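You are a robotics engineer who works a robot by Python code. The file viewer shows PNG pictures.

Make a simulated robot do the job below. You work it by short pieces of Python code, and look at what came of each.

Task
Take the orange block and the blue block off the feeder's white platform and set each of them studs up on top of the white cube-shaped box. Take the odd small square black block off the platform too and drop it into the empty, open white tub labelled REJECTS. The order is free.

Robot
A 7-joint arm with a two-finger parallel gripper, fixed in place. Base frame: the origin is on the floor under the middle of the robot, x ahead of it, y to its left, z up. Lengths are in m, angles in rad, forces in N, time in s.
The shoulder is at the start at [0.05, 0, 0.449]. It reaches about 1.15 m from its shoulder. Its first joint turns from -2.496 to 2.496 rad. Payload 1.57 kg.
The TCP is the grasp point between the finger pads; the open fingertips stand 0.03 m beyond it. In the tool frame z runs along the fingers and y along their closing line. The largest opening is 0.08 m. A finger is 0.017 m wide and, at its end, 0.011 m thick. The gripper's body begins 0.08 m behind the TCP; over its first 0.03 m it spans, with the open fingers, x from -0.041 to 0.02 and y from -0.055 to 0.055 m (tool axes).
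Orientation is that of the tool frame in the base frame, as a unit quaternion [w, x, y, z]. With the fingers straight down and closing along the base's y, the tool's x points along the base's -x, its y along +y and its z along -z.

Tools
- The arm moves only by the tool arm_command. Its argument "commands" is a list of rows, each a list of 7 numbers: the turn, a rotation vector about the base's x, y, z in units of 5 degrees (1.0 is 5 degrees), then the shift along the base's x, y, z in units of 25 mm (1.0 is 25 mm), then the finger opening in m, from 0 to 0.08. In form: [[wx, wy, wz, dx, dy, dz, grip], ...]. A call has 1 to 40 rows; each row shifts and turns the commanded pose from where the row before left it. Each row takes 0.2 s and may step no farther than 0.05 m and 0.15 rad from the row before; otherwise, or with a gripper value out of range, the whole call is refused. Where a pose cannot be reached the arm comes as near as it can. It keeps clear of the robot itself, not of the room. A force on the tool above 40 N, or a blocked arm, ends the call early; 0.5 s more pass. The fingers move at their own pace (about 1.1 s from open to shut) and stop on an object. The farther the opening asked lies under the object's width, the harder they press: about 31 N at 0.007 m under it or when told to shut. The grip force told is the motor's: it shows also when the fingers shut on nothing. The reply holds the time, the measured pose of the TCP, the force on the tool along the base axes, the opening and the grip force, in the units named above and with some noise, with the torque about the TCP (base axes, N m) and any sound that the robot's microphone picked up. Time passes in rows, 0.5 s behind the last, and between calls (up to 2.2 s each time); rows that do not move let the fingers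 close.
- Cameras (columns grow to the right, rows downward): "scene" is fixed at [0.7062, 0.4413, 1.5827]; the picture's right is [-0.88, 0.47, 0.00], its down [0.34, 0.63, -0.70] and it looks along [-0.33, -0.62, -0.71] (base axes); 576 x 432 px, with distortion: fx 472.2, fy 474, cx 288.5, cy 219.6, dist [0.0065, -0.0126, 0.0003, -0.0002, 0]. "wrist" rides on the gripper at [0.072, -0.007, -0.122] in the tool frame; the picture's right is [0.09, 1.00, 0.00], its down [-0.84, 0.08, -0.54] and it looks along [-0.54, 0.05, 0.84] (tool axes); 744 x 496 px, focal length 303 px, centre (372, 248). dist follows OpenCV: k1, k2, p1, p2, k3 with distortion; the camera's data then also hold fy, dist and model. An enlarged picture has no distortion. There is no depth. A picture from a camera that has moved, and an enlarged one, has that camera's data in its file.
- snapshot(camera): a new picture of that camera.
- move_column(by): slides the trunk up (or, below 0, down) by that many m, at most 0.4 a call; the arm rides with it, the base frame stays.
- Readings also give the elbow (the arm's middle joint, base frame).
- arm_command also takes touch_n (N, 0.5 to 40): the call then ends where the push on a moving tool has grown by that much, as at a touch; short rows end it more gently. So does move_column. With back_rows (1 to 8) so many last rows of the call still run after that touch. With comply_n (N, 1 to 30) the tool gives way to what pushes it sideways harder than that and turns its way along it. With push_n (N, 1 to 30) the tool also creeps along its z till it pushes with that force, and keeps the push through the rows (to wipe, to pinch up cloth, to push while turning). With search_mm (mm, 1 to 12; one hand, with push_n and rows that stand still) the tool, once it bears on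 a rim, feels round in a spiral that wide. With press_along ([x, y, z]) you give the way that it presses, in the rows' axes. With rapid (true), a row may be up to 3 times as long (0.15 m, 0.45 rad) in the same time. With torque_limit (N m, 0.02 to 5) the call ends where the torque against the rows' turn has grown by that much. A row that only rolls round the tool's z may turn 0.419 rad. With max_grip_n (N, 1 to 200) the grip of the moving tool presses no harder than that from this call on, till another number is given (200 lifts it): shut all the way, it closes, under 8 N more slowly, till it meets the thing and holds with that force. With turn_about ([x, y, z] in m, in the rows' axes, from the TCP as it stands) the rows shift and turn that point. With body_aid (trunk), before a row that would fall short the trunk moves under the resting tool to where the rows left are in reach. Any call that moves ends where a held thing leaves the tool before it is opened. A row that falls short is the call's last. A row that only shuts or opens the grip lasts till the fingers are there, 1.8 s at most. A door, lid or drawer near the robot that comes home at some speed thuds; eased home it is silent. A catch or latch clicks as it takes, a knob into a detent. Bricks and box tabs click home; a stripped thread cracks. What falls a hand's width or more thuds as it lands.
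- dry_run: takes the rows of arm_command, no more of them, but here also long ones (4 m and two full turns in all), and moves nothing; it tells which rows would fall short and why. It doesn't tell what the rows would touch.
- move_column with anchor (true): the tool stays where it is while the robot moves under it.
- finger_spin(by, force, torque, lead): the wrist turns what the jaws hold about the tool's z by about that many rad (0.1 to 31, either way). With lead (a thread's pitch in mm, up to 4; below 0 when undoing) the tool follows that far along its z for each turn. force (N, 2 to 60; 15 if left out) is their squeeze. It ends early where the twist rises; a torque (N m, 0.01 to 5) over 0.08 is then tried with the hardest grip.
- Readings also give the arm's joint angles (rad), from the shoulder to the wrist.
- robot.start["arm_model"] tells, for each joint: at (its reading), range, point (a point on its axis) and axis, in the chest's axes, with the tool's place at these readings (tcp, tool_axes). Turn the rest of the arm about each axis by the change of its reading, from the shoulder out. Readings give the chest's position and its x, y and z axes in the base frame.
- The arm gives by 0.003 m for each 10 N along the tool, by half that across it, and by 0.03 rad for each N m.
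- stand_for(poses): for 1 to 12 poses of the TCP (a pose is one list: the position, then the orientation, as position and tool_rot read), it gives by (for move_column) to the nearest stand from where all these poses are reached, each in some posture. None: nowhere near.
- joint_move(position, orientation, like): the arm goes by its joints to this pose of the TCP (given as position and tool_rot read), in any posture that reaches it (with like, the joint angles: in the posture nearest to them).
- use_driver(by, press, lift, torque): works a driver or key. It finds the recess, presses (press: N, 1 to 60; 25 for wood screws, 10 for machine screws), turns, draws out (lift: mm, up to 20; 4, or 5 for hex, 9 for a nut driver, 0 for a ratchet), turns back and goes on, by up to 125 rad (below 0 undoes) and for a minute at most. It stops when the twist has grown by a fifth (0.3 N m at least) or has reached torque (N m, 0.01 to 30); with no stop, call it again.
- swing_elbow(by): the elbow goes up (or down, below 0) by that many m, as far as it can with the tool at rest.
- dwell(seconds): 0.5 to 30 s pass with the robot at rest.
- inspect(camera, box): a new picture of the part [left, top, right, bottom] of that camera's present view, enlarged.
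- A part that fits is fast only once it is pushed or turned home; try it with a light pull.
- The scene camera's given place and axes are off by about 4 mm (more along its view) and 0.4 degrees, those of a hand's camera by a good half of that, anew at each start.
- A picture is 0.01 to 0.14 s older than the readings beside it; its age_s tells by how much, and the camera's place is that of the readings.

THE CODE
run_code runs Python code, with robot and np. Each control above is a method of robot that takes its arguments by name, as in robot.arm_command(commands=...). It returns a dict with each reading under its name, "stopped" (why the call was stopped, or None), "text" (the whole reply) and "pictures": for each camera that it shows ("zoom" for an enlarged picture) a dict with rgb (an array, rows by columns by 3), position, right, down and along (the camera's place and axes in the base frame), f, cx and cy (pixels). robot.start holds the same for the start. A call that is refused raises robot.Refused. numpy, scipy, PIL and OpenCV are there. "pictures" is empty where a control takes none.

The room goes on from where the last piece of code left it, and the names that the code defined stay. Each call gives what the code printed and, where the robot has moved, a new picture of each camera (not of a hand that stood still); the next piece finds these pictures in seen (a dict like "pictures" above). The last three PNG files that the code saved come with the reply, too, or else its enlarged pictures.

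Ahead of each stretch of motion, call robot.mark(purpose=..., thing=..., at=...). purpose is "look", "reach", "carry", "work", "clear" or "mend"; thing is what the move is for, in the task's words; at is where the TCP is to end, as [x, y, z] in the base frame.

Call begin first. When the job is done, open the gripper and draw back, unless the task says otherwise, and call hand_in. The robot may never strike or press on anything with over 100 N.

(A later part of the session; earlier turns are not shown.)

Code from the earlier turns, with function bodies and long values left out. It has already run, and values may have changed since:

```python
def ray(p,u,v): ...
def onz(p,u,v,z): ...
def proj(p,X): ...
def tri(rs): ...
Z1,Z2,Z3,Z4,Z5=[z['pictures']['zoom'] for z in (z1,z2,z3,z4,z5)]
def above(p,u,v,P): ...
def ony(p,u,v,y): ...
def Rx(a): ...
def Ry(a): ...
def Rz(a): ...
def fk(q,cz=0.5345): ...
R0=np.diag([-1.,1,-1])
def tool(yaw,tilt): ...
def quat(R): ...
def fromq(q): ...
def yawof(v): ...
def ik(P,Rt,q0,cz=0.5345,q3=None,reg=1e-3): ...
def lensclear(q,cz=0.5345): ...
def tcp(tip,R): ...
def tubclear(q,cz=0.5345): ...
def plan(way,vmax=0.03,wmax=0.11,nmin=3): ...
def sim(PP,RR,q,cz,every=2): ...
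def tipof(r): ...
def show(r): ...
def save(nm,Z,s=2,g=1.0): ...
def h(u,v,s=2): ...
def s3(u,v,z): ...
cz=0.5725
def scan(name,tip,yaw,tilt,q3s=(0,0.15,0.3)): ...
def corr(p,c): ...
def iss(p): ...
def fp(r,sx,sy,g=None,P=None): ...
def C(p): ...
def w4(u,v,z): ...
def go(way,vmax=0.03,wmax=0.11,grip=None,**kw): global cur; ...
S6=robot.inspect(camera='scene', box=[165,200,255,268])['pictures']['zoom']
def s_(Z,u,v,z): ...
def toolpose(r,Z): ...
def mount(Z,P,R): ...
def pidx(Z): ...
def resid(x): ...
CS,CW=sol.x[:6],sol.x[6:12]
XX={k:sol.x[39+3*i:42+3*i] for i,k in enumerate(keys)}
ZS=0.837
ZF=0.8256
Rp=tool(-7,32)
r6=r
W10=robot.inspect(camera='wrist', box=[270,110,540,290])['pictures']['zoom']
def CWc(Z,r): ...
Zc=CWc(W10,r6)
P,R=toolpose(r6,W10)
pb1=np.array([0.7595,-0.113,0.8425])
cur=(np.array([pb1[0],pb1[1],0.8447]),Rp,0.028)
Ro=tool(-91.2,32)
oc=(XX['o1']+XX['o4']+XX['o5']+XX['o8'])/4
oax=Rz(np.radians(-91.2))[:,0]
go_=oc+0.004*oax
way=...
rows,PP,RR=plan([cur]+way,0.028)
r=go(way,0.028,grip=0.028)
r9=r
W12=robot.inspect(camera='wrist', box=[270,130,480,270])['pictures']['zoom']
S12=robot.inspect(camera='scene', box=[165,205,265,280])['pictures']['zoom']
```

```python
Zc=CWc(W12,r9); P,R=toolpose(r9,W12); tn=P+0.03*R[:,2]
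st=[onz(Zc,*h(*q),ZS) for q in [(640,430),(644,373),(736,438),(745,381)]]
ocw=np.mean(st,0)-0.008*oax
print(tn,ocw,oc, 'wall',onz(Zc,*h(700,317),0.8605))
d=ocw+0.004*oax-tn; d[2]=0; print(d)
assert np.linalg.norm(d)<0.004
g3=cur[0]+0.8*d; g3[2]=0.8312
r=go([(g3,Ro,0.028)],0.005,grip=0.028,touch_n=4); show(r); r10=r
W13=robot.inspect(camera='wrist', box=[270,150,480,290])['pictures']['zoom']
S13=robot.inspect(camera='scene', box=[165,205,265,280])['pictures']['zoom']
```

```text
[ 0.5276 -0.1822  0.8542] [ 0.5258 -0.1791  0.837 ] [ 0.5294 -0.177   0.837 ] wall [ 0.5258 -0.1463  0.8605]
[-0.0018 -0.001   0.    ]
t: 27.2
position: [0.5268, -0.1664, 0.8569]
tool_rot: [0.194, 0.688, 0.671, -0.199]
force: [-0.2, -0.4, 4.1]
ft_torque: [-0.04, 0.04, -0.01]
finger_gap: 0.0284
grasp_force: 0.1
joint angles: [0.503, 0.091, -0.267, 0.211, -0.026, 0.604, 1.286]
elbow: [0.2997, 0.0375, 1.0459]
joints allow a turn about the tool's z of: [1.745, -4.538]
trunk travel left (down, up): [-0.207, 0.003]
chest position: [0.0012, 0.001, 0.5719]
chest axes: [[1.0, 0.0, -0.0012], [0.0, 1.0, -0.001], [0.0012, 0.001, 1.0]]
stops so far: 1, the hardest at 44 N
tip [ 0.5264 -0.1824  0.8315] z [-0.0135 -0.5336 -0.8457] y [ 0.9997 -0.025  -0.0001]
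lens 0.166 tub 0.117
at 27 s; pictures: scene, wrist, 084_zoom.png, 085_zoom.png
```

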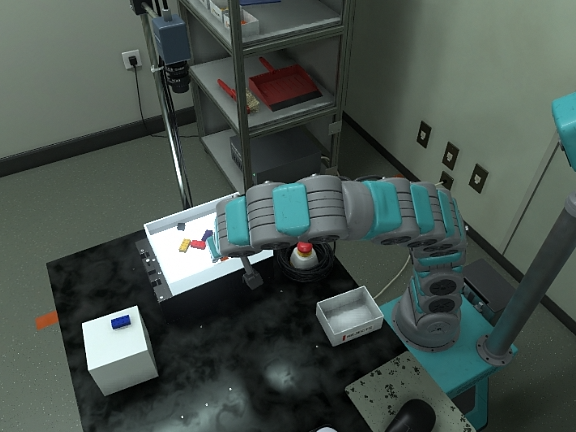

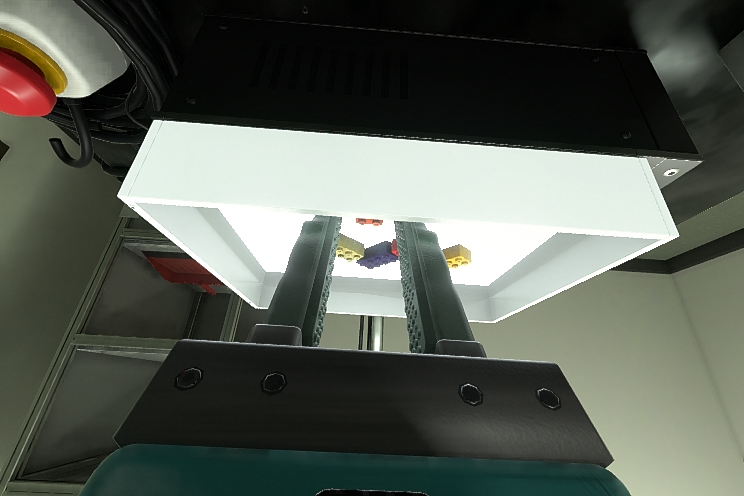

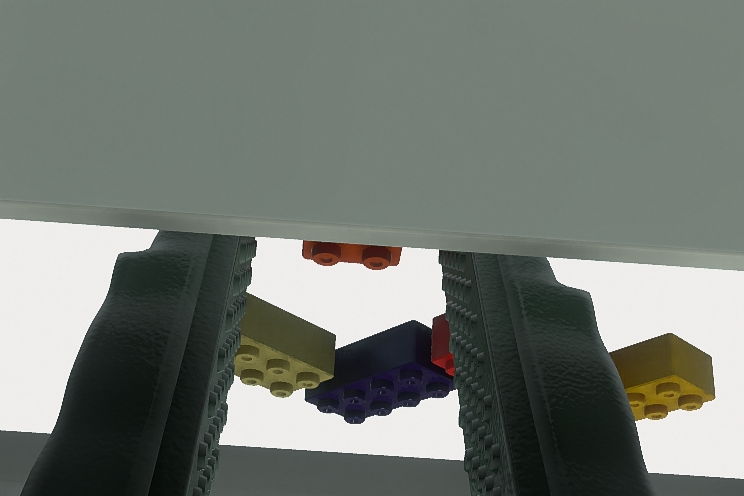

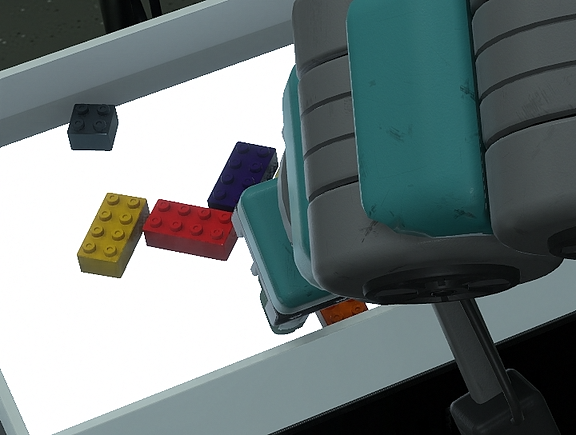

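```python
r=robot.arm_command(commands=[[0,0,0,0,0,0.0012/0.025,0.028],[0,0,0,0,0,0,0.0]]); show(r); r11=r
cur=(g3+[0,0,0.0012],Ro,0.0)
Rp2=tool(-6,32); po=np.array([0.762,-0.069,0.8425])
way=[(cur[0]+[0.002,-0.001,0.025],Ro,0),([0.575,-0.170,0.887],tool(-70,34),0),([0.67,-0.115,0.890],tool(-32,35),0),([0.738,-0.078,0.874],tool(-11,34),0),(po+[0,0,0.012],Rp2,0)]
rows,PP,RR=plan([cur]+way,0.028)
sim(PP,RR,r['joint angles'],cz,1); print(robot.dry_run(commands=rows)['text'])
```

```text
t: 28.6
position: [0.5271, -0.1662, 0.8573]
tool_rot: [0.193, 0.688, 0.671, -0.199]
force: [-0.6, 0.3, 2.0]
ft_torque: [-0.08, 0.02, -0.01]
finger_gap: 0.0152
grasp_force: 19.4
joint angles: [0.503, 0.091, -0.267, 0.209, -0.028, 0.607, 1.286]
elbow: [0.2997, 0.0375, 1.0459]
joints allow a turn about the tool's z of: [1.745, -4.538]
trunk travel left (down, up): [-0.207, 0.003]
chest position: [0.0012, 0.0009, 0.5719]
chest axes: [[1.0, 0.0, -0.0012], [0.0, 1.0, -0.0009], [0.0012, 0.0009, 1.0]]
stops so far: 1, the hardest at 44 N
tip [ 0.5267 -0.1822  0.8319] z [-0.0148 -0.5324 -0.8464] y [ 0.9997 -0.0254 -0.0015]
lens 0.165 tub 0.117
0 [ 0.528 -0.182  0.832] [ 0.5   0.09 -0.27  0.21 -0.02  0.6   1.29] e 0.0000 lens 0.166 tub 0.117
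1 [ 0.528 -0.182  0.843] [ 0.51  0.1  -0.26  0.2  -0.04  0.62  1.28] e 0.0000 lens 0.159 tub 0.114
2 [ 0.53  -0.183  0.859] [ 0.52  0.11 -0.25  0.17 -0.06  0.64  1.26] e 0.0000 lens 0.149 tub 0.108
3 [ 0.539 -0.181  0.872] [ 0.51  0.11 -0.25  0.16 -0.07  0.65  1.21] e 0.0000 lens 0.145 tub 0.106
4 [ 0.554 -0.177  0.881] [ 0.5   0.11 -0.24  0.16 -0.06  0.63  1.1 ] e 0.0000 lens 0.145 tub 0.109
5 [ 0.57  -0.172  0.886] [ 0.48  0.1  -0.23  0.17 -0.05  0.6   0.99] e 0.0000 lens 0.146 tub 0.114
6 [ 0.584 -0.166  0.888] [ 0.46  0.1  -0.22  0.18 -0.03  0.57  0.9 ] e 0.0000 lens 0.147 tub 0.116
7 [ 0.599 -0.159  0.888] [ 0.44  0.1  -0.21  0.18 -0.02  0.55  0.82] e 0.0000 lens 0.148 tub 0.118
8 [ 0.614 -0.15   0.889] [ 0.42  0.1  -0.2   0.19 -0.    0.53  0.73] e 0.0000 lens 0.149 tub 0.118
9 [ 0.629 -0.14   0.89 ] [ 0.39  0.1  -0.19  0.19  0.01  0.52  0.64] e 0.0000 lens 0.149 tub 0.117
10 [ 0.645 -0.13   0.89 ] [ 0.37  0.1  -0.17  0.19  0.03  0.5   0.55] e 0.0000 lens 0.150 tub 0.115
11 [ 0.662 -0.12   0.89 ] [ 0.35  0.11 -0.16  0.19  0.04  0.49  0.46] e 0.0000 lens 0.149 tub 0.112
12 [ 0.68  -0.109  0.889] [ 0.33  0.12 -0.14  0.18  0.06  0.49  0.36] e 0.0000 lens 0.147 tub 0.106
13 [ 0.7   -0.098  0.886] [ 0.31  0.14 -0.12  0.17  0.08  0.49  0.26] e 0.0000 lens 0.143 tub 0.097
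14 [ 0.721 -0.086  0.88 ] [ 0.29  0.16 -0.11  0.15  0.11  0.49  0.16] e 0.0000 lens 0.139 tub 0.084
15 [ 0.741 -0.077  0.872] [ 0.27  0.18 -0.09  0.13  0.13  0.5   0.08] e 0.0000 lens 0.134 tub 0.069
16 [ 0.755 -0.071  0.861] [ 0.26  0.2  -0.09  0.1   0.14  0.51  0.04] e 0.0000 lens 0.134 tub 0.054
17 [ 0.762 -0.069  0.854] [ 0.26  0.21 -0.08  0.09  0.14  0.52  0.02] e 0.0000 lens 0.135 tub 0.045
every row is in reach
at 29 s; pictures: scene, wrist
```

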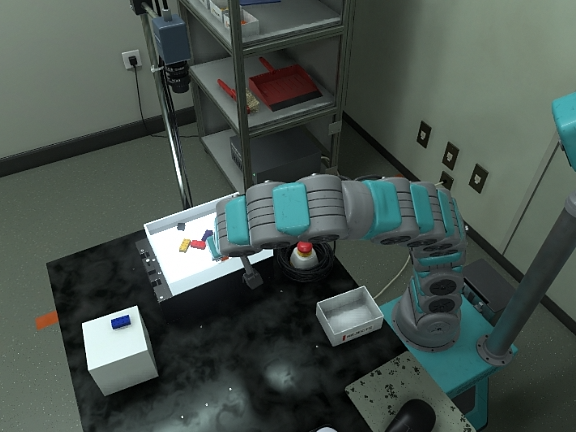

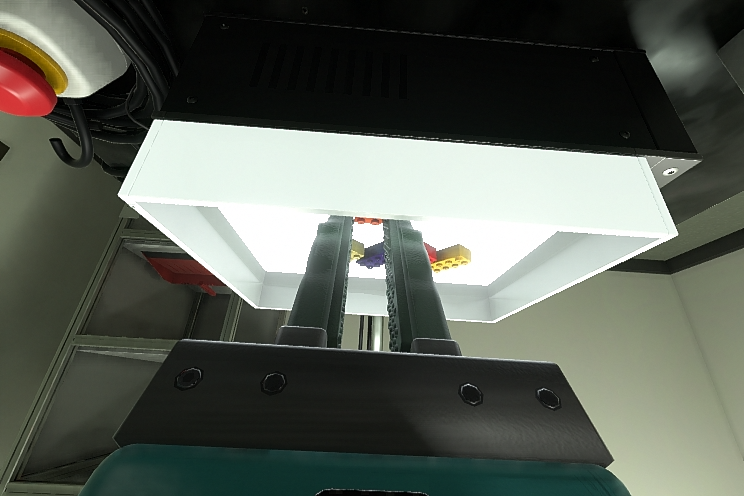

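```python
robot.mark(purpose='carry',thing='orange block',at=tcp(po+[0,0,0.002],Rp2).tolist())
r=go(way,0.028,grip=0.0); show(r); r12=r
W14=robot.inspect(camera='wrist', box=[220,110,490,290])['pictures']['zoom']
S14=robot.inspect(camera='scene', box=[70,270,210,380])['pictures']['zoom']
```

```text
t: 32.6
position: [0.7454, -0.0684, 0.8796]
tool_rot: [0.278, 0.053, 0.959, -0.016]
force: [-0.1, 0.1, 1.0]
ft_torque: [-0.05, -0.01, -0.01]
finger_gap: 0.0152
grasp_force: 19.4
joint angles: [0.211, 0.209, -0.058, 0.101, 0.098, 0.513, 0.021]
elbow: [0.3784, -0.0327, 1.0258]
joints allow a turn about the tool's z of: [2.967, -3.142]
trunk travel left (down, up): [-0.207, 0.003]
chest position: [0.0017, 0.0008, 0.5718]
chest axes: [[1.0, 0.0, -0.0022], [0.0, 1.0, -0.0007], [0.0022, 0.0007, 1.0]]
stops so far: 1, the hardest at 44 N
tip [ 0.7613 -0.0702  0.8543] z [ 0.5315 -0.0602 -0.8449] y [ 0.1105  0.9939 -0.0012]
lens 0.135 tub 0.050
at 33 s; pictures: scene, wrist, 091_zoom.png, 092_zoom.png
```

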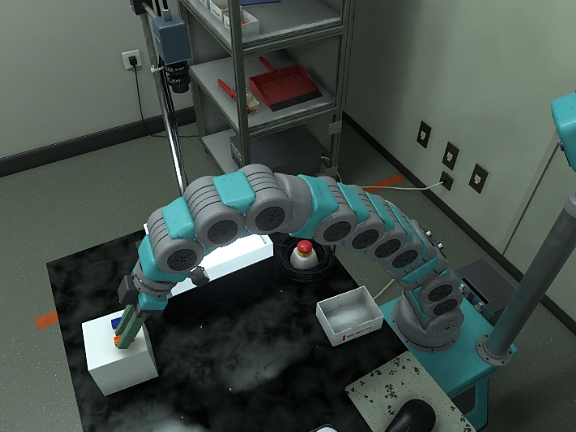

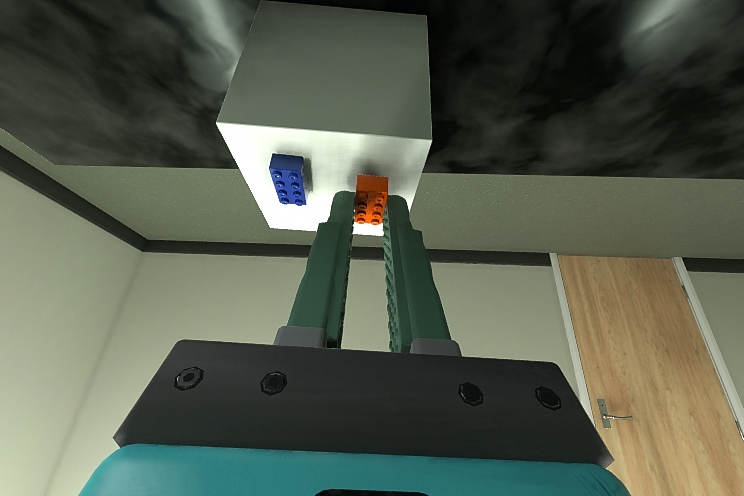

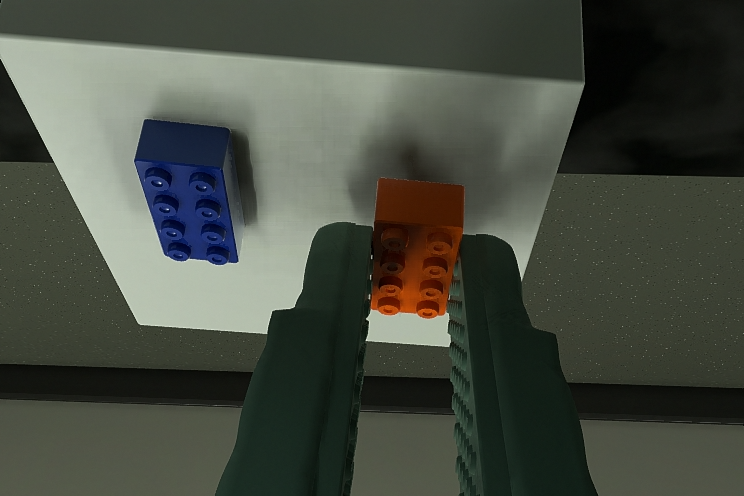

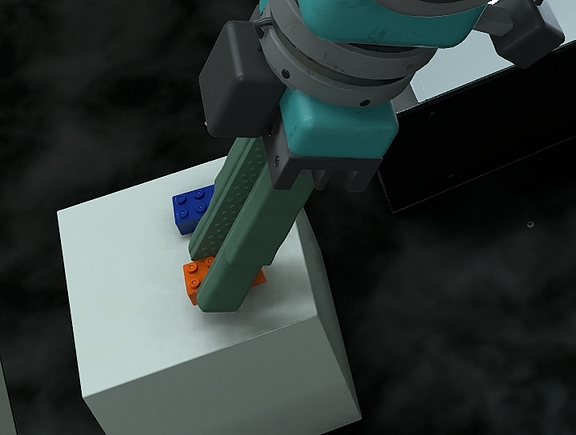

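```python
r=go([(po,Rp2,0)],0.002,grip=0.0,touch_n=2.5); show(r); r13=r
K=[s_(S6,*q,ZS-0.0018) for q in [(165,291),(257,292),(242,358),(149,355)]]; kc=np.mean(K,0); print(K,kc)
print('wall',s_(S6,0,386,ZF),s_(S6,260,297,ZF),s_(S6,740,125,ZF))
def tool3(yaw,tilt,side): return Rz(np.radians(yaw))@Rx(np.radians(side))@Ry(-np.radians(tilt))@R0
print(tool3(-90,20,5)[:,2])
for yaw in (-60,-75,-90,-105,-120):
  for tilt in (10,20,30):
    out=[]
    for side in (0,5,10,15):
        Rt=tool3(yaw,tilt,side); q,e=ik(tcp([kc[0],kc[1],0.832],Rt),Rt,np.array([0.4,0.15,-0.1,0.15,0,0.6,1.0]),cz,q3=-0.1,reg=1e-4)
        out.append('s%d q2 %.2f q6 %.2f e%.3f L%.3f'%(side,q[1],q[5],e,lensclear(q,cz)))
    print(yaw,tilt,' | '.join(out))
```

```text
t: 34.9
position: [0.7466, -0.0678, 0.87]
tool_rot: [0.277, 0.053, 0.959, -0.016]
force: [0.3, 0.0, -0.3]
ft_torque: [-0.02, 0.0, 0.01]
finger_gap: 0.0152
grasp_force: 19.4
joint angles: [0.209, 0.204, -0.059, 0.117, 0.098, 0.497, 0.017]
elbow: [0.3781, -0.03, 1.0258]
joints allow a turn about the tool's z of: [2.967, -2.967]
trunk travel left (down, up): [-0.207, 0.003]
chest position: [0.0017, 0.0008, 0.5718]
chest axes: [[1.0, 0.0, -0.0022], [0.0, 1.0, -0.0007], [0.0022, 0.0007, 1.0]]
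stops so far: 1, the hardest at 44 N
stopped in row 9: the force on the tool changed by as much as was asked; the commanded pose now lies on the row's line, as far along as the tool got
tip [ 0.7625 -0.0696  0.8446] z [ 0.5299 -0.0601 -0.8459] y [ 0.1106  0.9939 -0.0013]
lens 0.139 tub 0.053
[array([ 0.5807, -0.3118,  0.8352]), array([ 0.5668, -0.3041,  0.8352]), array([ 0.5743, -0.2904,  0.8352]), array([ 0.5881, -0.2985,  0.8352])] [ 0.5775 -0.3012  0.8352]
wall [ 0.6115 -0.3131  0.8256] [ 0.565  -0.3122  0.8256] [ 0.4747 -0.3124  0.8256]
[ 0.0819 -0.342  -0.9361]
-60 10 s0 q2 0.21 q6 0.68 e0.010 L0.043 | s5 q2 0.21 q6 0.68 e0.002 L0.041 | s10 q2 0.19 q6 0.65 e0.000 L0.043 | s15 q2 0.17 q6 0.61 e0.000 L0.055
-60 20 s0 q2 0.16 q6 0.59 e0.000 L0.055 | s5 q2 0.14 q6 0.56 e0.000 L0.065 | s10 q2 0.13 q6 0.52 e0.000 L0.073 | s15 q2 0.11 q6 0.49 e0.000 L0.079
-60 30 s0 q2 0.11 q6 0.48 e0.000 L0.084 | s5 q2 0.09 q6 0.45 e0.000 L0.097 | s10 q2 0.08 q6 0.42 e0.000 L0.110 | s15 q2 0.07 q6 0.39 e0.000 L0.118
-75 10 s0 q2 0.21 q6 0.68 e0.015 L0.044 | s5 q2 0.21 q6 0.68 e0.003 L0.042 | s10 q2 0.19 q6 0.64 e0.000 L0.045 | s15 q2 0.16 q6 0.59 e0.000 L0.054
-75 20 s0 q2 0.19 q6 0.64 e0.000 L0.042 | s5 q2 0.16 q6 0.59 e0.000 L0.055 | s10 q2 0.14 q6 0.54 e0.000 L0.069 | s15 q2 0.11 q6 0.49 e0.000 L0.083
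-75 30 s0 q2 0.14 q6 0.54 e0.000 L0.073 | s5 q2 0.12 q6 0.50 e0.000 L0.079 | s10 q2 0.10 q6 0.46 e0.000 L0.091 | s15 q2 0.08 q6 0.41 e0.000 L0.107
-90 10 s0 q2 0.21 q6 0.68 e0.021 L0.045 | s5 q2 0.21 q6 0.68 e0.008 L0.043 | s10 q2 0.19 q6 0.65 e0.000 L0.045 | s15 q2 0.16 q6 0.58 e0.000 L0.057
-90 20 s0 q2 0.22 q6 0.68 e0.004 L0.040 | s5 q2 0.19 q6 0.64 e0.000 L0.043 | s10 q2 0.16 q6 0.58 e0.000 L0.056 | s15 q2 0.13 q6 0.52 e0.000 L0.074
-90 30 s0 q2 0.19 q6 0.62 e0.000 L0.073 | s5 q2 0.16 q6 0.57 e0.000 L0.074 | s10 q2 0.13 q6 0.52 e0.000 L0.079 | s15 q2 0.11 q6 0.47 e0.000 L0.090
-105 10 s0 q2 0.21 q6 0.68 e0.029 L0.046 | s5 q2 0.21 q6 0.68 e0.014 L0.043 | s10 q2 0.21 q6 0.67 e0.000 L0.042 | s15 q2 0.17 q6 0.60 e0.000 L0.055
-105 20 s0 q2 0.22 q6 0.68 e0.019 L0.047 | s5 q2 0.22 q6 0.68 e0.005 L0.041 | s10 q2 0.19 q6 0.63 e0.000 L0.045 | s15 q2 0.15 q6 0.56 e0.000 L0.058
-105 30 s0 q2 0.23 q6 0.68 e0.009 L0.083 | s5 q2 0.21 q6 0.66 e0.000 L0.078 | s10 q2 0.18 q6 0.60 e0.000 L0.079 | s15 q2 0.15 q6 0.54 e0.000 L0.086
-120 10 s0 q2 0.21 q6 0.68 e0.037 L0.048 | s5 q2 0.21 q6 0.68 e0.021 L0.044 | s10 q2 0.21 q6 0.68 e0.005 L0.040 | s15 q2 0.18 q6 0.63 e0.000 L0.047
-120 20 s0 q2 0.22 q6 0.68 e0.035 L0.052 | s5 q2 0.22 q6 0.68 e0.020 L0.049 | s10 q2 0.22 q6 0.68 e0.005 L0.046 | s15 q2 0.19 q6 0.63 e0.000 L0.051
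-120 30 s0 q2 0.23 q6 0.68 e0.032 L0.093 | s5 q2 0.23 q6 0.68 e0.018 L0.090 | s10 q2 0.23 q6 0.68 e0.004 L0.089 | s15 q2 0.20 q6 0.64 e0.000 L0.092
at 35 s; pictures: scene, wrist
```

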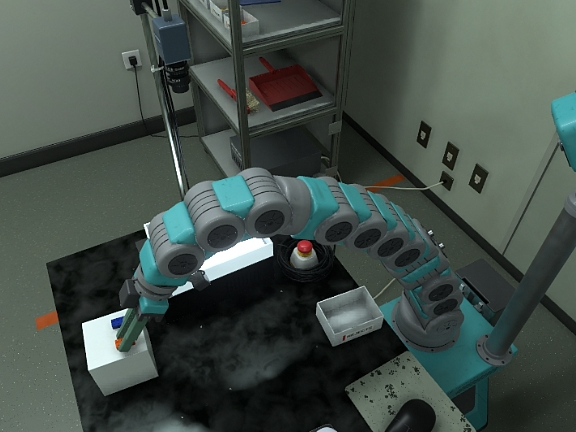

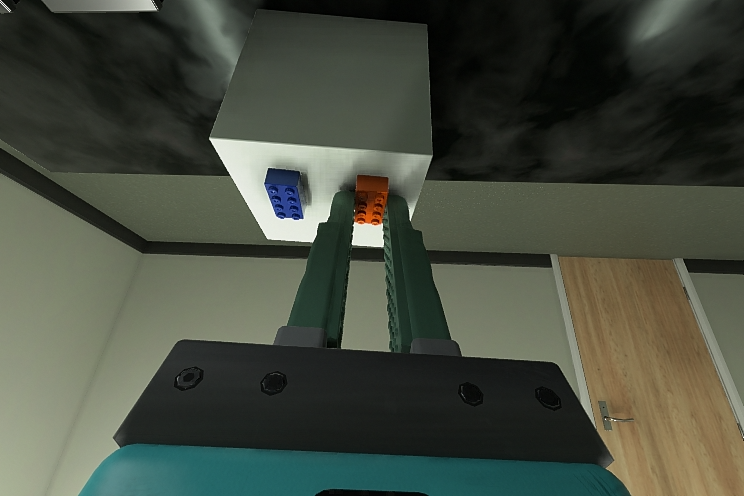

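```python
cur=(np.array([po[0],po[1],0.8446]),Rp2,0.030)
robot.mark(purpose='clear',thing='orange block',at=tcp(cur[0],Rp2).tolist())
r=robot.arm_command(commands=[[0,0,0,0,0,0,0.030]]); show(r); r14=r
Rk=tool(-90,31); hk=np.array([0.576,-0.295,0.851])
way=[([0.748,-0.068,0.868],tool(-6,34),0.03),([0.68,-0.118,0.888],tool(-30,36),0.03),([0.60,-0.225,0.878],tool(-68,35),0.03),(hk,Rk,0.03)]
rows,PP,RR=plan([cur]+way,0.028)
q=sim(PP,RR,r['joint angles'],cz,1); print(robot.dry_run(commands=rows)['text'])
rows2,PP,RR=plan([way[-1],([0.576,-0.3035,0.8315],tool(-90,29),0.03)],0.005); sim(PP,RR,q,cz,2)
```

```text
t: 35.6
position: [0.7464, -0.0678, 0.8701]
tool_rot: [0.277, 0.053, 0.959, -0.016]
force: [0.1, -0.1, -0.3]
mean force: [-0.12, 0.21, 0.01]
ft_torque: [0.0, 0.0, 0.01]
finger_gap: 0.03
grasp_force: 0.0
joint angles: [0.209, 0.204, -0.059, 0.117, 0.098, 0.497, 0.017]
elbow: [0.3764, -0.0315, 1.0278]
joints allow a turn about the tool's z of: [2.967, -2.967]
trunk travel left (down, up): [-0.207, 0.003]
chest position: [0.0018, 0.0008, 0.5718]
chest axes: [[1.0, 0.0, -0.0022], [0.0, 1.0, -0.0007], [0.0022, 0.0007, 1.0]]
stops so far: 1, the hardest at 44 N
tip [ 0.7623 -0.0696  0.8447] z [ 0.5299 -0.0601 -0.8459] y [ 0.1106  0.9939 -0.0013]
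lens 0.139 tub 0.053
0 [ 0.762 -0.069  0.845] [ 0.21  0.21 -0.06  0.11  0.1   0.5   0.01] e 0.0000 lens 0.139 tub 0.052
1 [ 0.758 -0.068  0.854] [ 0.21  0.2  -0.06  0.12  0.1   0.5   0.01] e 0.0000 lens 0.136 tub 0.057
2 [ 0.748 -0.068  0.868] [ 0.21  0.18 -0.06  0.13  0.1   0.49  0.01] e 0.0000 lens 0.132 tub 0.068
3 [ 0.732 -0.073  0.876] [ 0.22  0.16 -0.06  0.15  0.1   0.48  0.04] e 0.0000 lens 0.133 tub 0.083
4 [ 0.714 -0.086  0.883] [ 0.24  0.14 -0.08  0.17  0.07  0.47  0.15] e 0.0000 lens 0.139 tub 0.096
5 [ 0.696 -0.102  0.887] [ 0.27  0.13 -0.11  0.18  0.04  0.47  0.27] e 0.0000 lens 0.143 tub 0.104
6 [ 0.68  -0.118  0.888] [ 0.31  0.12 -0.13  0.19  0.02  0.47  0.39] e 0.0000 lens 0.145 tub 0.109
7 [ 0.665 -0.133  0.888] [ 0.33  0.11 -0.14  0.19  0.    0.48  0.47] e 0.0000 lens 0.143 tub 0.112
8 [ 0.651 -0.149  0.887] [ 0.36  0.11 -0.16  0.2  -0.02  0.49  0.56] e 0.0000 lens 0.139 tub 0.113
9 [ 0.637 -0.166  0.885] [ 0.39  0.11 -0.17  0.2  -0.04  0.5   0.64] e 0.0000 lens 0.134 tub 0.113
10 [ 0.624 -0.184  0.884] [ 0.42  0.11 -0.18  0.19 -0.06  0.52  0.72] e 0.0000 lens 0.127 tub 0.113
11 [ 0.613 -0.202  0.881] [ 0.45  0.11 -0.19  0.18 -0.08  0.53  0.79] e 0.0000 lens 0.120 tub 0.109
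12 [ 0.603 -0.22   0.879] [ 0.48  0.12 -0.19  0.17 -0.11  0.55  0.86] e 0.0000 lens 0.111 tub 0.103
13 [ 0.594 -0.238  0.875] [ 0.51  0.13 -0.19  0.16 -0.14  0.57  0.93] e 0.0000 lens 0.103 tub 0.095
14 [ 0.587 -0.256  0.869] [ 0.53  0.15 -0.19  0.14 -0.16  0.6   1.  ] e 0.0000 lens 0.094 tub 0.086
15 [ 0.581 -0.276  0.86 ] [ 0.55  0.17 -0.19  0.12 -0.19  0.62  1.06] e 0.0000 lens 0.082 tub 0.077
16 [ 0.577 -0.288  0.854] [ 0.56  0.18 -0.18  0.1  -0.22  0.64  1.1 ] e 0.0000 lens 0.075 tub 0.072
17 [ 0.576 -0.295  0.851] [ 0.57  0.19 -0.18  0.09 -0.23  0.65  1.12] e 0.0000 lens 0.071 tub 0.069
every row is in reach
0 [ 0.576 -0.295  0.851] [ 0.57  0.19 -0.18  0.09 -0.23  0.65  1.12] e 0.0000 lens 0.071 tub 0.069
2 [ 0.576 -0.297  0.847] [ 0.57  0.19 -0.18  0.1  -0.22  0.65  1.12] e 0.0000 lens 0.070 tub 0.070
4 [ 0.576 -0.3    0.839] [ 0.57  0.19 -0.17  0.11 -0.21  0.64  1.12] e 0.0000 lens 0.068 tub 0.071
6 [ 0.576 -0.303  0.833] [ 0.57  0.19 -0.17  0.11 -0.2   0.63  1.12] e 0.0000 lens 0.068 tub 0.072
7 [ 0.576 -0.304  0.832] [ 0.57  0.19 -0.17  0.11 -0.2   0.63  1.12] e 0.0000 lens 0.068 tub 0.072
at 36 s; pictures: scene, wrist
```

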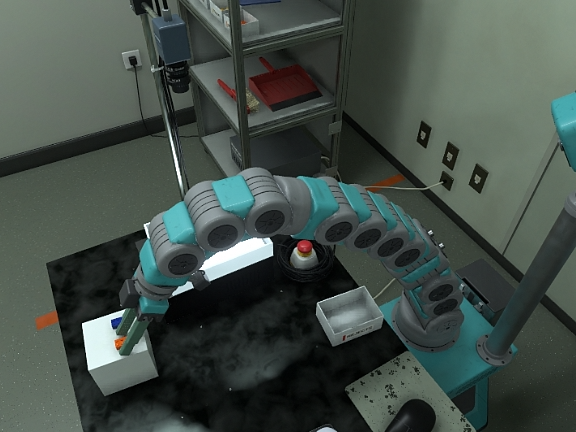

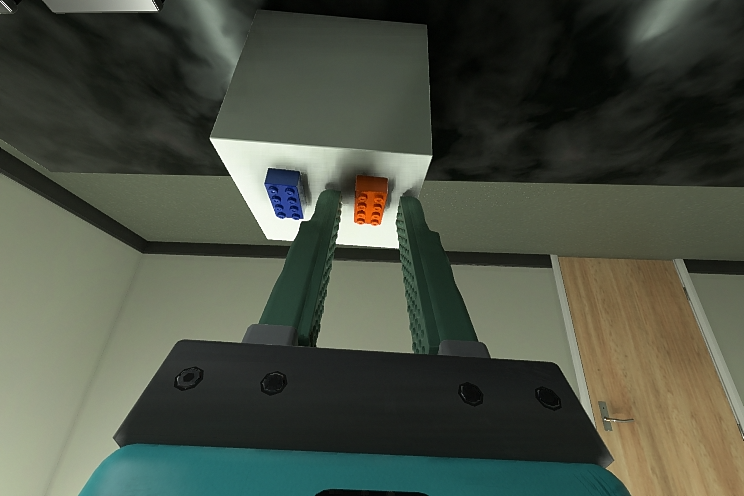

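```python
robot.mark(purpose='reach',thing='small square black block',at=tcp([0.576,-0.3035,0.8315],tool(-90,29)).tolist())
r=go(way,0.028,grip=0.030); show(r); r15=r
W15=robot.inspect(camera='wrist', box=[290,130,455,240])['pictures']['zoom']
S15=robot.inspect(camera='scene', box=[145,195,225,255])['pictures']['zoom']
save('w4.png',W15,2,0.7); save('s4.png',S15,1,0.7)
```

```text
t: 40.1
position: [0.5755, -0.2814, 0.8751]
tool_rot: [0.19, 0.683, 0.679, -0.191]
force: [0.4, -0.3, -0.1]
ft_torque: [-0.01, 0.0, 0.02]
finger_gap: 0.03
grasp_force: 0.0
joint angles: [0.6, 0.192, -0.192, 0.093, -0.206, 0.653, 1.126]
elbow: [0.3606, -0.0678, 1.0285]
joints allow a turn about the tool's z of: [1.745, -4.014]
trunk travel left (down, up): [-0.207, 0.003]
chest position: [0.0016, 0.0005, 0.5718]
chest axes: [[1.0, 0.0, -0.0019], [0.0, 1.0, -0.0002], [0.0019, 0.0002, 1.0]]
stops so far: 1, the hardest at 44 N
tip [ 0.5754 -0.297   0.8495] z [-0.0029 -0.5189 -0.8549] y [ 1.     -0.0058  0.0002]
lens 0.072 tub 0.069
at 40 s; pictures: scene, wrist, w4.png, s4.png
```

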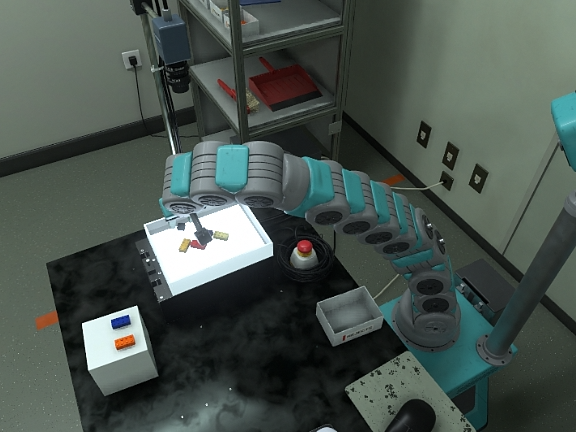

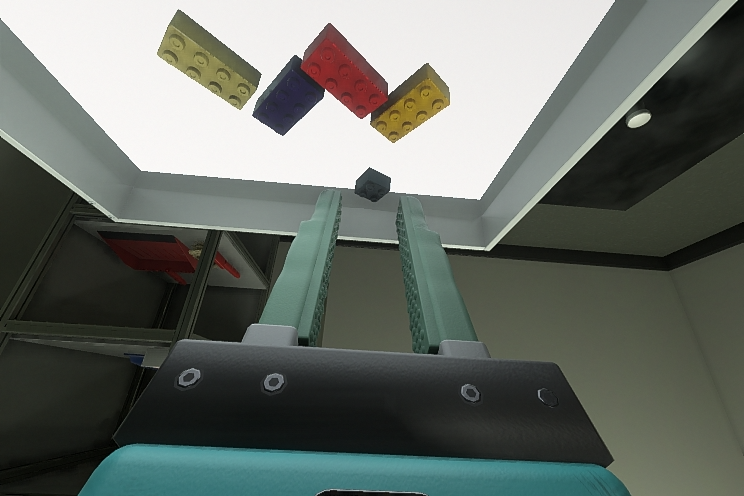

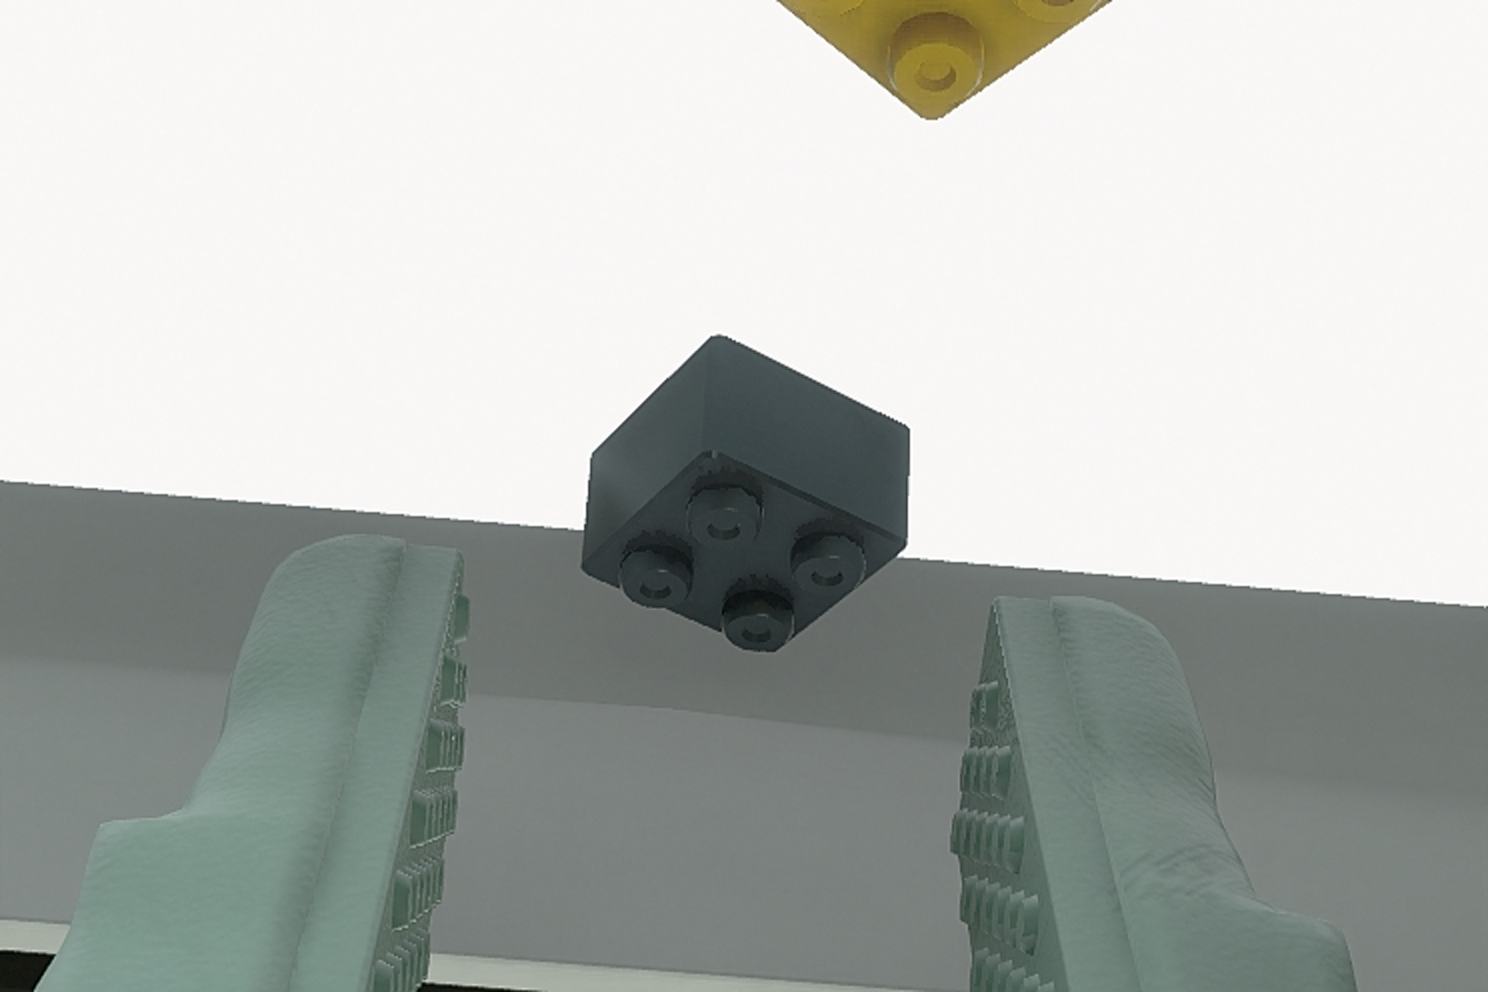

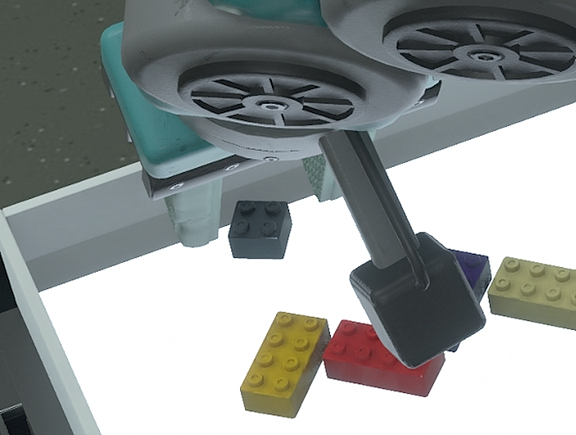

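```python
Zc=CWc(W15,r15); P,R=toolpose(r15,W15); tn=P+0.03*R[:,2]; print('tip',tn,'cmd',hk)
wf=CWc(seen['wrist'],r15)
for dz in (-0.001,0,0.001):
    st=[onz(Zc,*h(*q),ZS+dz) for q in [(723,526),(654,585),(757,630),(826,571)]]
    y1=onz(Zc,*h(935,71),ZS+dz)
    print(dz,'black',np.mean(st,0),'y1',y1,'d',np.linalg.norm(np.mean(st,0)-y1),'wall',onz(Zc,*h(300,507),ZF+dz),onz(Zc,*h(1200,583),ZF+dz),'traylen',np.linalg.norm(onz(wf,141,170,ZF+dz)-onz(wf,480,200,ZF+dz)))
print(np.linalg.norm((kc-XX['y1'])[:2]))
print(tri([ray(Zc,*h(935,71)),ray(C(S6),*h(250,501))]),tri([ray(Zc,*h(826,571)),ray(C(S6),*h(175,334))]))
```

```text
tip [ 0.575  -0.2966  0.8497] cmd [ 0.576 -0.295  0.851]
-0.001 black [ 0.5761 -0.3028  0.836 ] y1 [ 0.5827 -0.2586  0.836 ] d 0.044613763244478334 wall [ 0.5455 -0.3144  0.8246] [ 0.6092 -0.3144  0.8246] traylen 0.21222945611670457
0 black [ 0.576  -0.3014  0.837 ] y1 [ 0.5826 -0.2577  0.837 ] d 0.04419125918176932 wall [ 0.5457 -0.3131  0.8256] [ 0.6088 -0.3131  0.8256] traylen 0.2104154313162298
0.001 black [ 0.576 -0.3    0.838] y1 [ 0.5824 -0.2567  0.838 ] d 0.043768755119060414 wall [ 0.5459 -0.3117  0.8266] [ 0.6085 -0.3117  0.8266] traylen 0.20860140651575504
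0.04507201577789737
(array([ 0.5833, -0.2633,  0.8306]), [np.float64(0.00038268858894976163), np.float64(0.0003826885889496405)]) (array([ 0.582 , -0.3025,  0.8345]), [np.float64(0.0005694074164386648), np.float64(0.0005694074164386889)])
at 40 s; pictures: none, as the robot has not moved
```

```python
Rk2=tool(-89.7,29); gk=hk+[0.001,-0.0075,-0.0186]
r=go([(gk+[0,0.0005,0.008],Rk2,0.03),(gk,Rk2,0.03)],0.004,grip=0.030,touch_n=3); show(r); r16=r
W16=robot.inspect(camera='wrist', box=[290,150,455,260])['pictures']['zoom']
S16=robot.inspect(camera='scene', box=[145,195,225,255])['pictures']['zoom']
save('w4.png',W16,2,0.7); save('s4.png',S16,1,0.7)
```

```text
t: 42.0
position: [0.5766, -0.2886, 0.8577]
tool_rot: [0.176, 0.683, 0.685, -0.18]
force: [0.0, 0.3, 0.4]
ft_torque: [-0.03, -0.01, -0.02]
finger_gap: 0.03
grasp_force: 0.0
joint angles: [0.593, 0.19, -0.176, 0.11, -0.188, 0.635, 1.119]
elbow: [0.3622, -0.077, 1.0285]
joints allow a turn about the tool's z of: [1.745, -4.014]
trunk travel left (down, up): [-0.207, 0.003]
chest position: [0.0016, 0.0005, 0.5718]
chest axes: [[1.0, 0.0, -0.0019], [0.0, 1.0, -0.0001], [0.0019, 0.0001, 1.0]]
stops so far: 1, the hardest at 44 N
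tip [ 0.5765 -0.3032  0.8315] z [-0.0048 -0.4875 -0.8731] y [ 1.      0.0013 -0.0062]
lens 0.068 tub 0.072
at 42 s; pictures: scene, wrist, w4.png, s4.png
```

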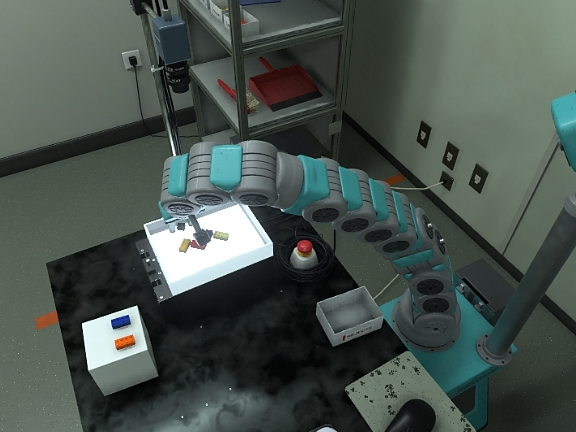

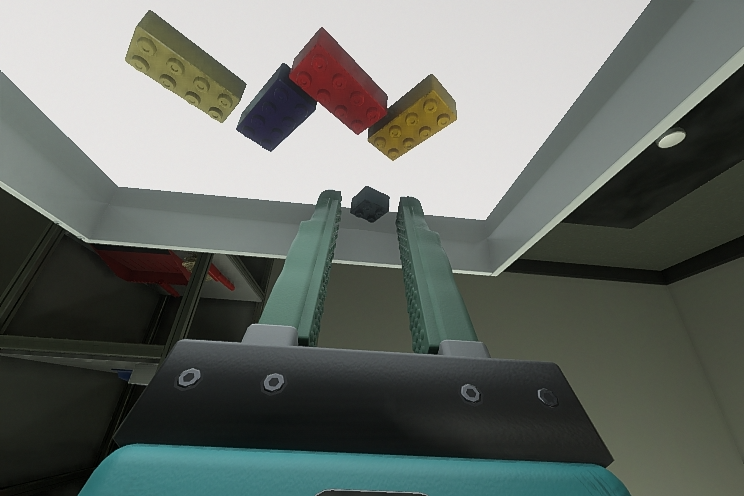

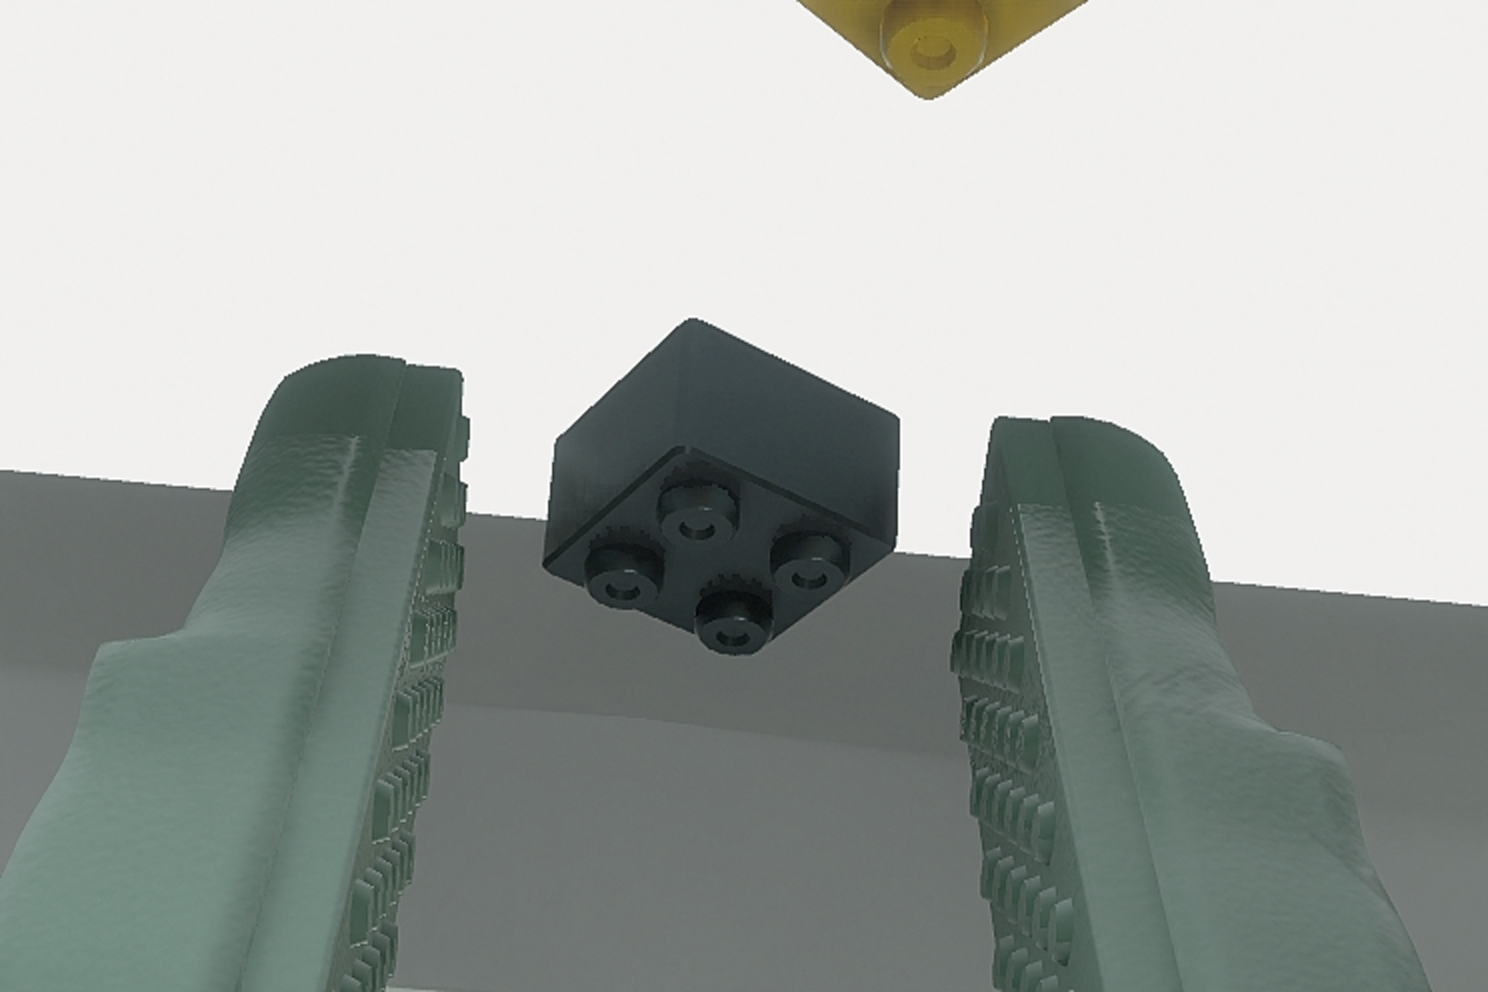

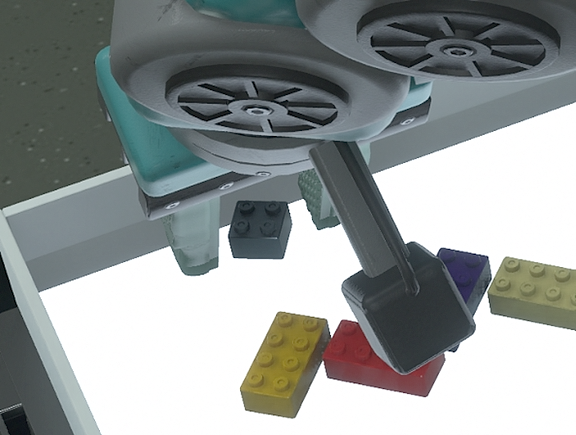

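```python
Zc=CWc(W16,r16); P,R=toolpose(r16,W16); wf=CWc(seen['wrist'],r16); print(P+0.03*R[:,2])
Ls=[np.linalg.norm(onz(wf,119,186,ZF+dz)-onz(wf,486,220,ZF+dz)) for dz in (-0.003,0.003)]
dz=np.interp(0.2115,Ls[::-1],[0.003,-0.003]); print(dz)
cc=[R.T@(onz(Zc,*h(*q),ZF+dz+0.0096)-P) for q in [(543,567),(896,546)]]; print(cc,'wall',onz(Zc,*h(500,516),ZF+dz))
if all(c[2]<0.0275 and abs(c[0])<0.0075 for c in cc):
    r=robot.arm_command(commands=[[0,0,0,0,0,0,0.0],[0,0,0,0,0,0,0.0]],max_grip_n=15); show(r); r17=r
    cur=(cur[0],cur[1],0.0)
    W17=robot.inspect(camera='wrist', box=[290,150,455,260])['pictures']['zoom']; save('w4.png',W17,1,0.7)
```

```text
[ 0.5758 -0.3033  0.8322]
0.00026815174069294177
[array([-0.0031, -0.0104,  0.0281]), array([0.0016, 0.0104, 0.0253])] wall [ 0.562  -0.3138  0.8259]
at 42 s; pictures: none, as the robot has not moved
```

```python
d=np.array([0,-0.0017,-0.0011])
r=robot.arm_command(commands=[[0,0,0,*map(float,d/0.025),0.030],[0,0,0,0,0,0,0.0],[0,0,0,0,0,0,0.0]],max_grip_n=15); show(r); r17=r
cur=(cur[0]+d,cur[1],0.0)
W17=robot.inspect(camera='wrist', box=[290,150,455,260])['pictures']['zoom']; save('w4.png',W17,2,0.7)
```

```text
t: 43.8
position: [0.5771, -0.2902, 0.8579]
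tool_rot: [0.177, 0.683, 0.686, -0.177]
force: [-1.4, 1.8, 3.5]
mean force: [0.56, 0.27, 3.41]
ft_torque: [-0.01, 0.02, -0.06]
finger_gap: 0.0154
grasp_force: 14.7
joint angles: [0.593, 0.19, -0.175, 0.11, -0.188, 0.635, 1.117]
elbow: [0.3595, -0.078, 1.0274]
joints allow a turn about the tool's z of: [1.745, -4.014]
trunk travel left (down, up): [-0.207, 0.003]
chest position: [0.0014, 0.0006, 0.5718]
chest axes: [[1.0, 0.0, -0.0016], [0.0, 1.0, -0.0003], [0.0016, 0.0003, 1.0]]
stops so far: 1, the hardest at 44 N
tip [ 0.5771 -0.3047  0.8317] z [ 0.0011 -0.4848 -0.8747] y [ 1.      0.0041 -0.0011]
lens 0.067 tub 0.073
at 44 s; pictures: scene, wrist, w4.png
```

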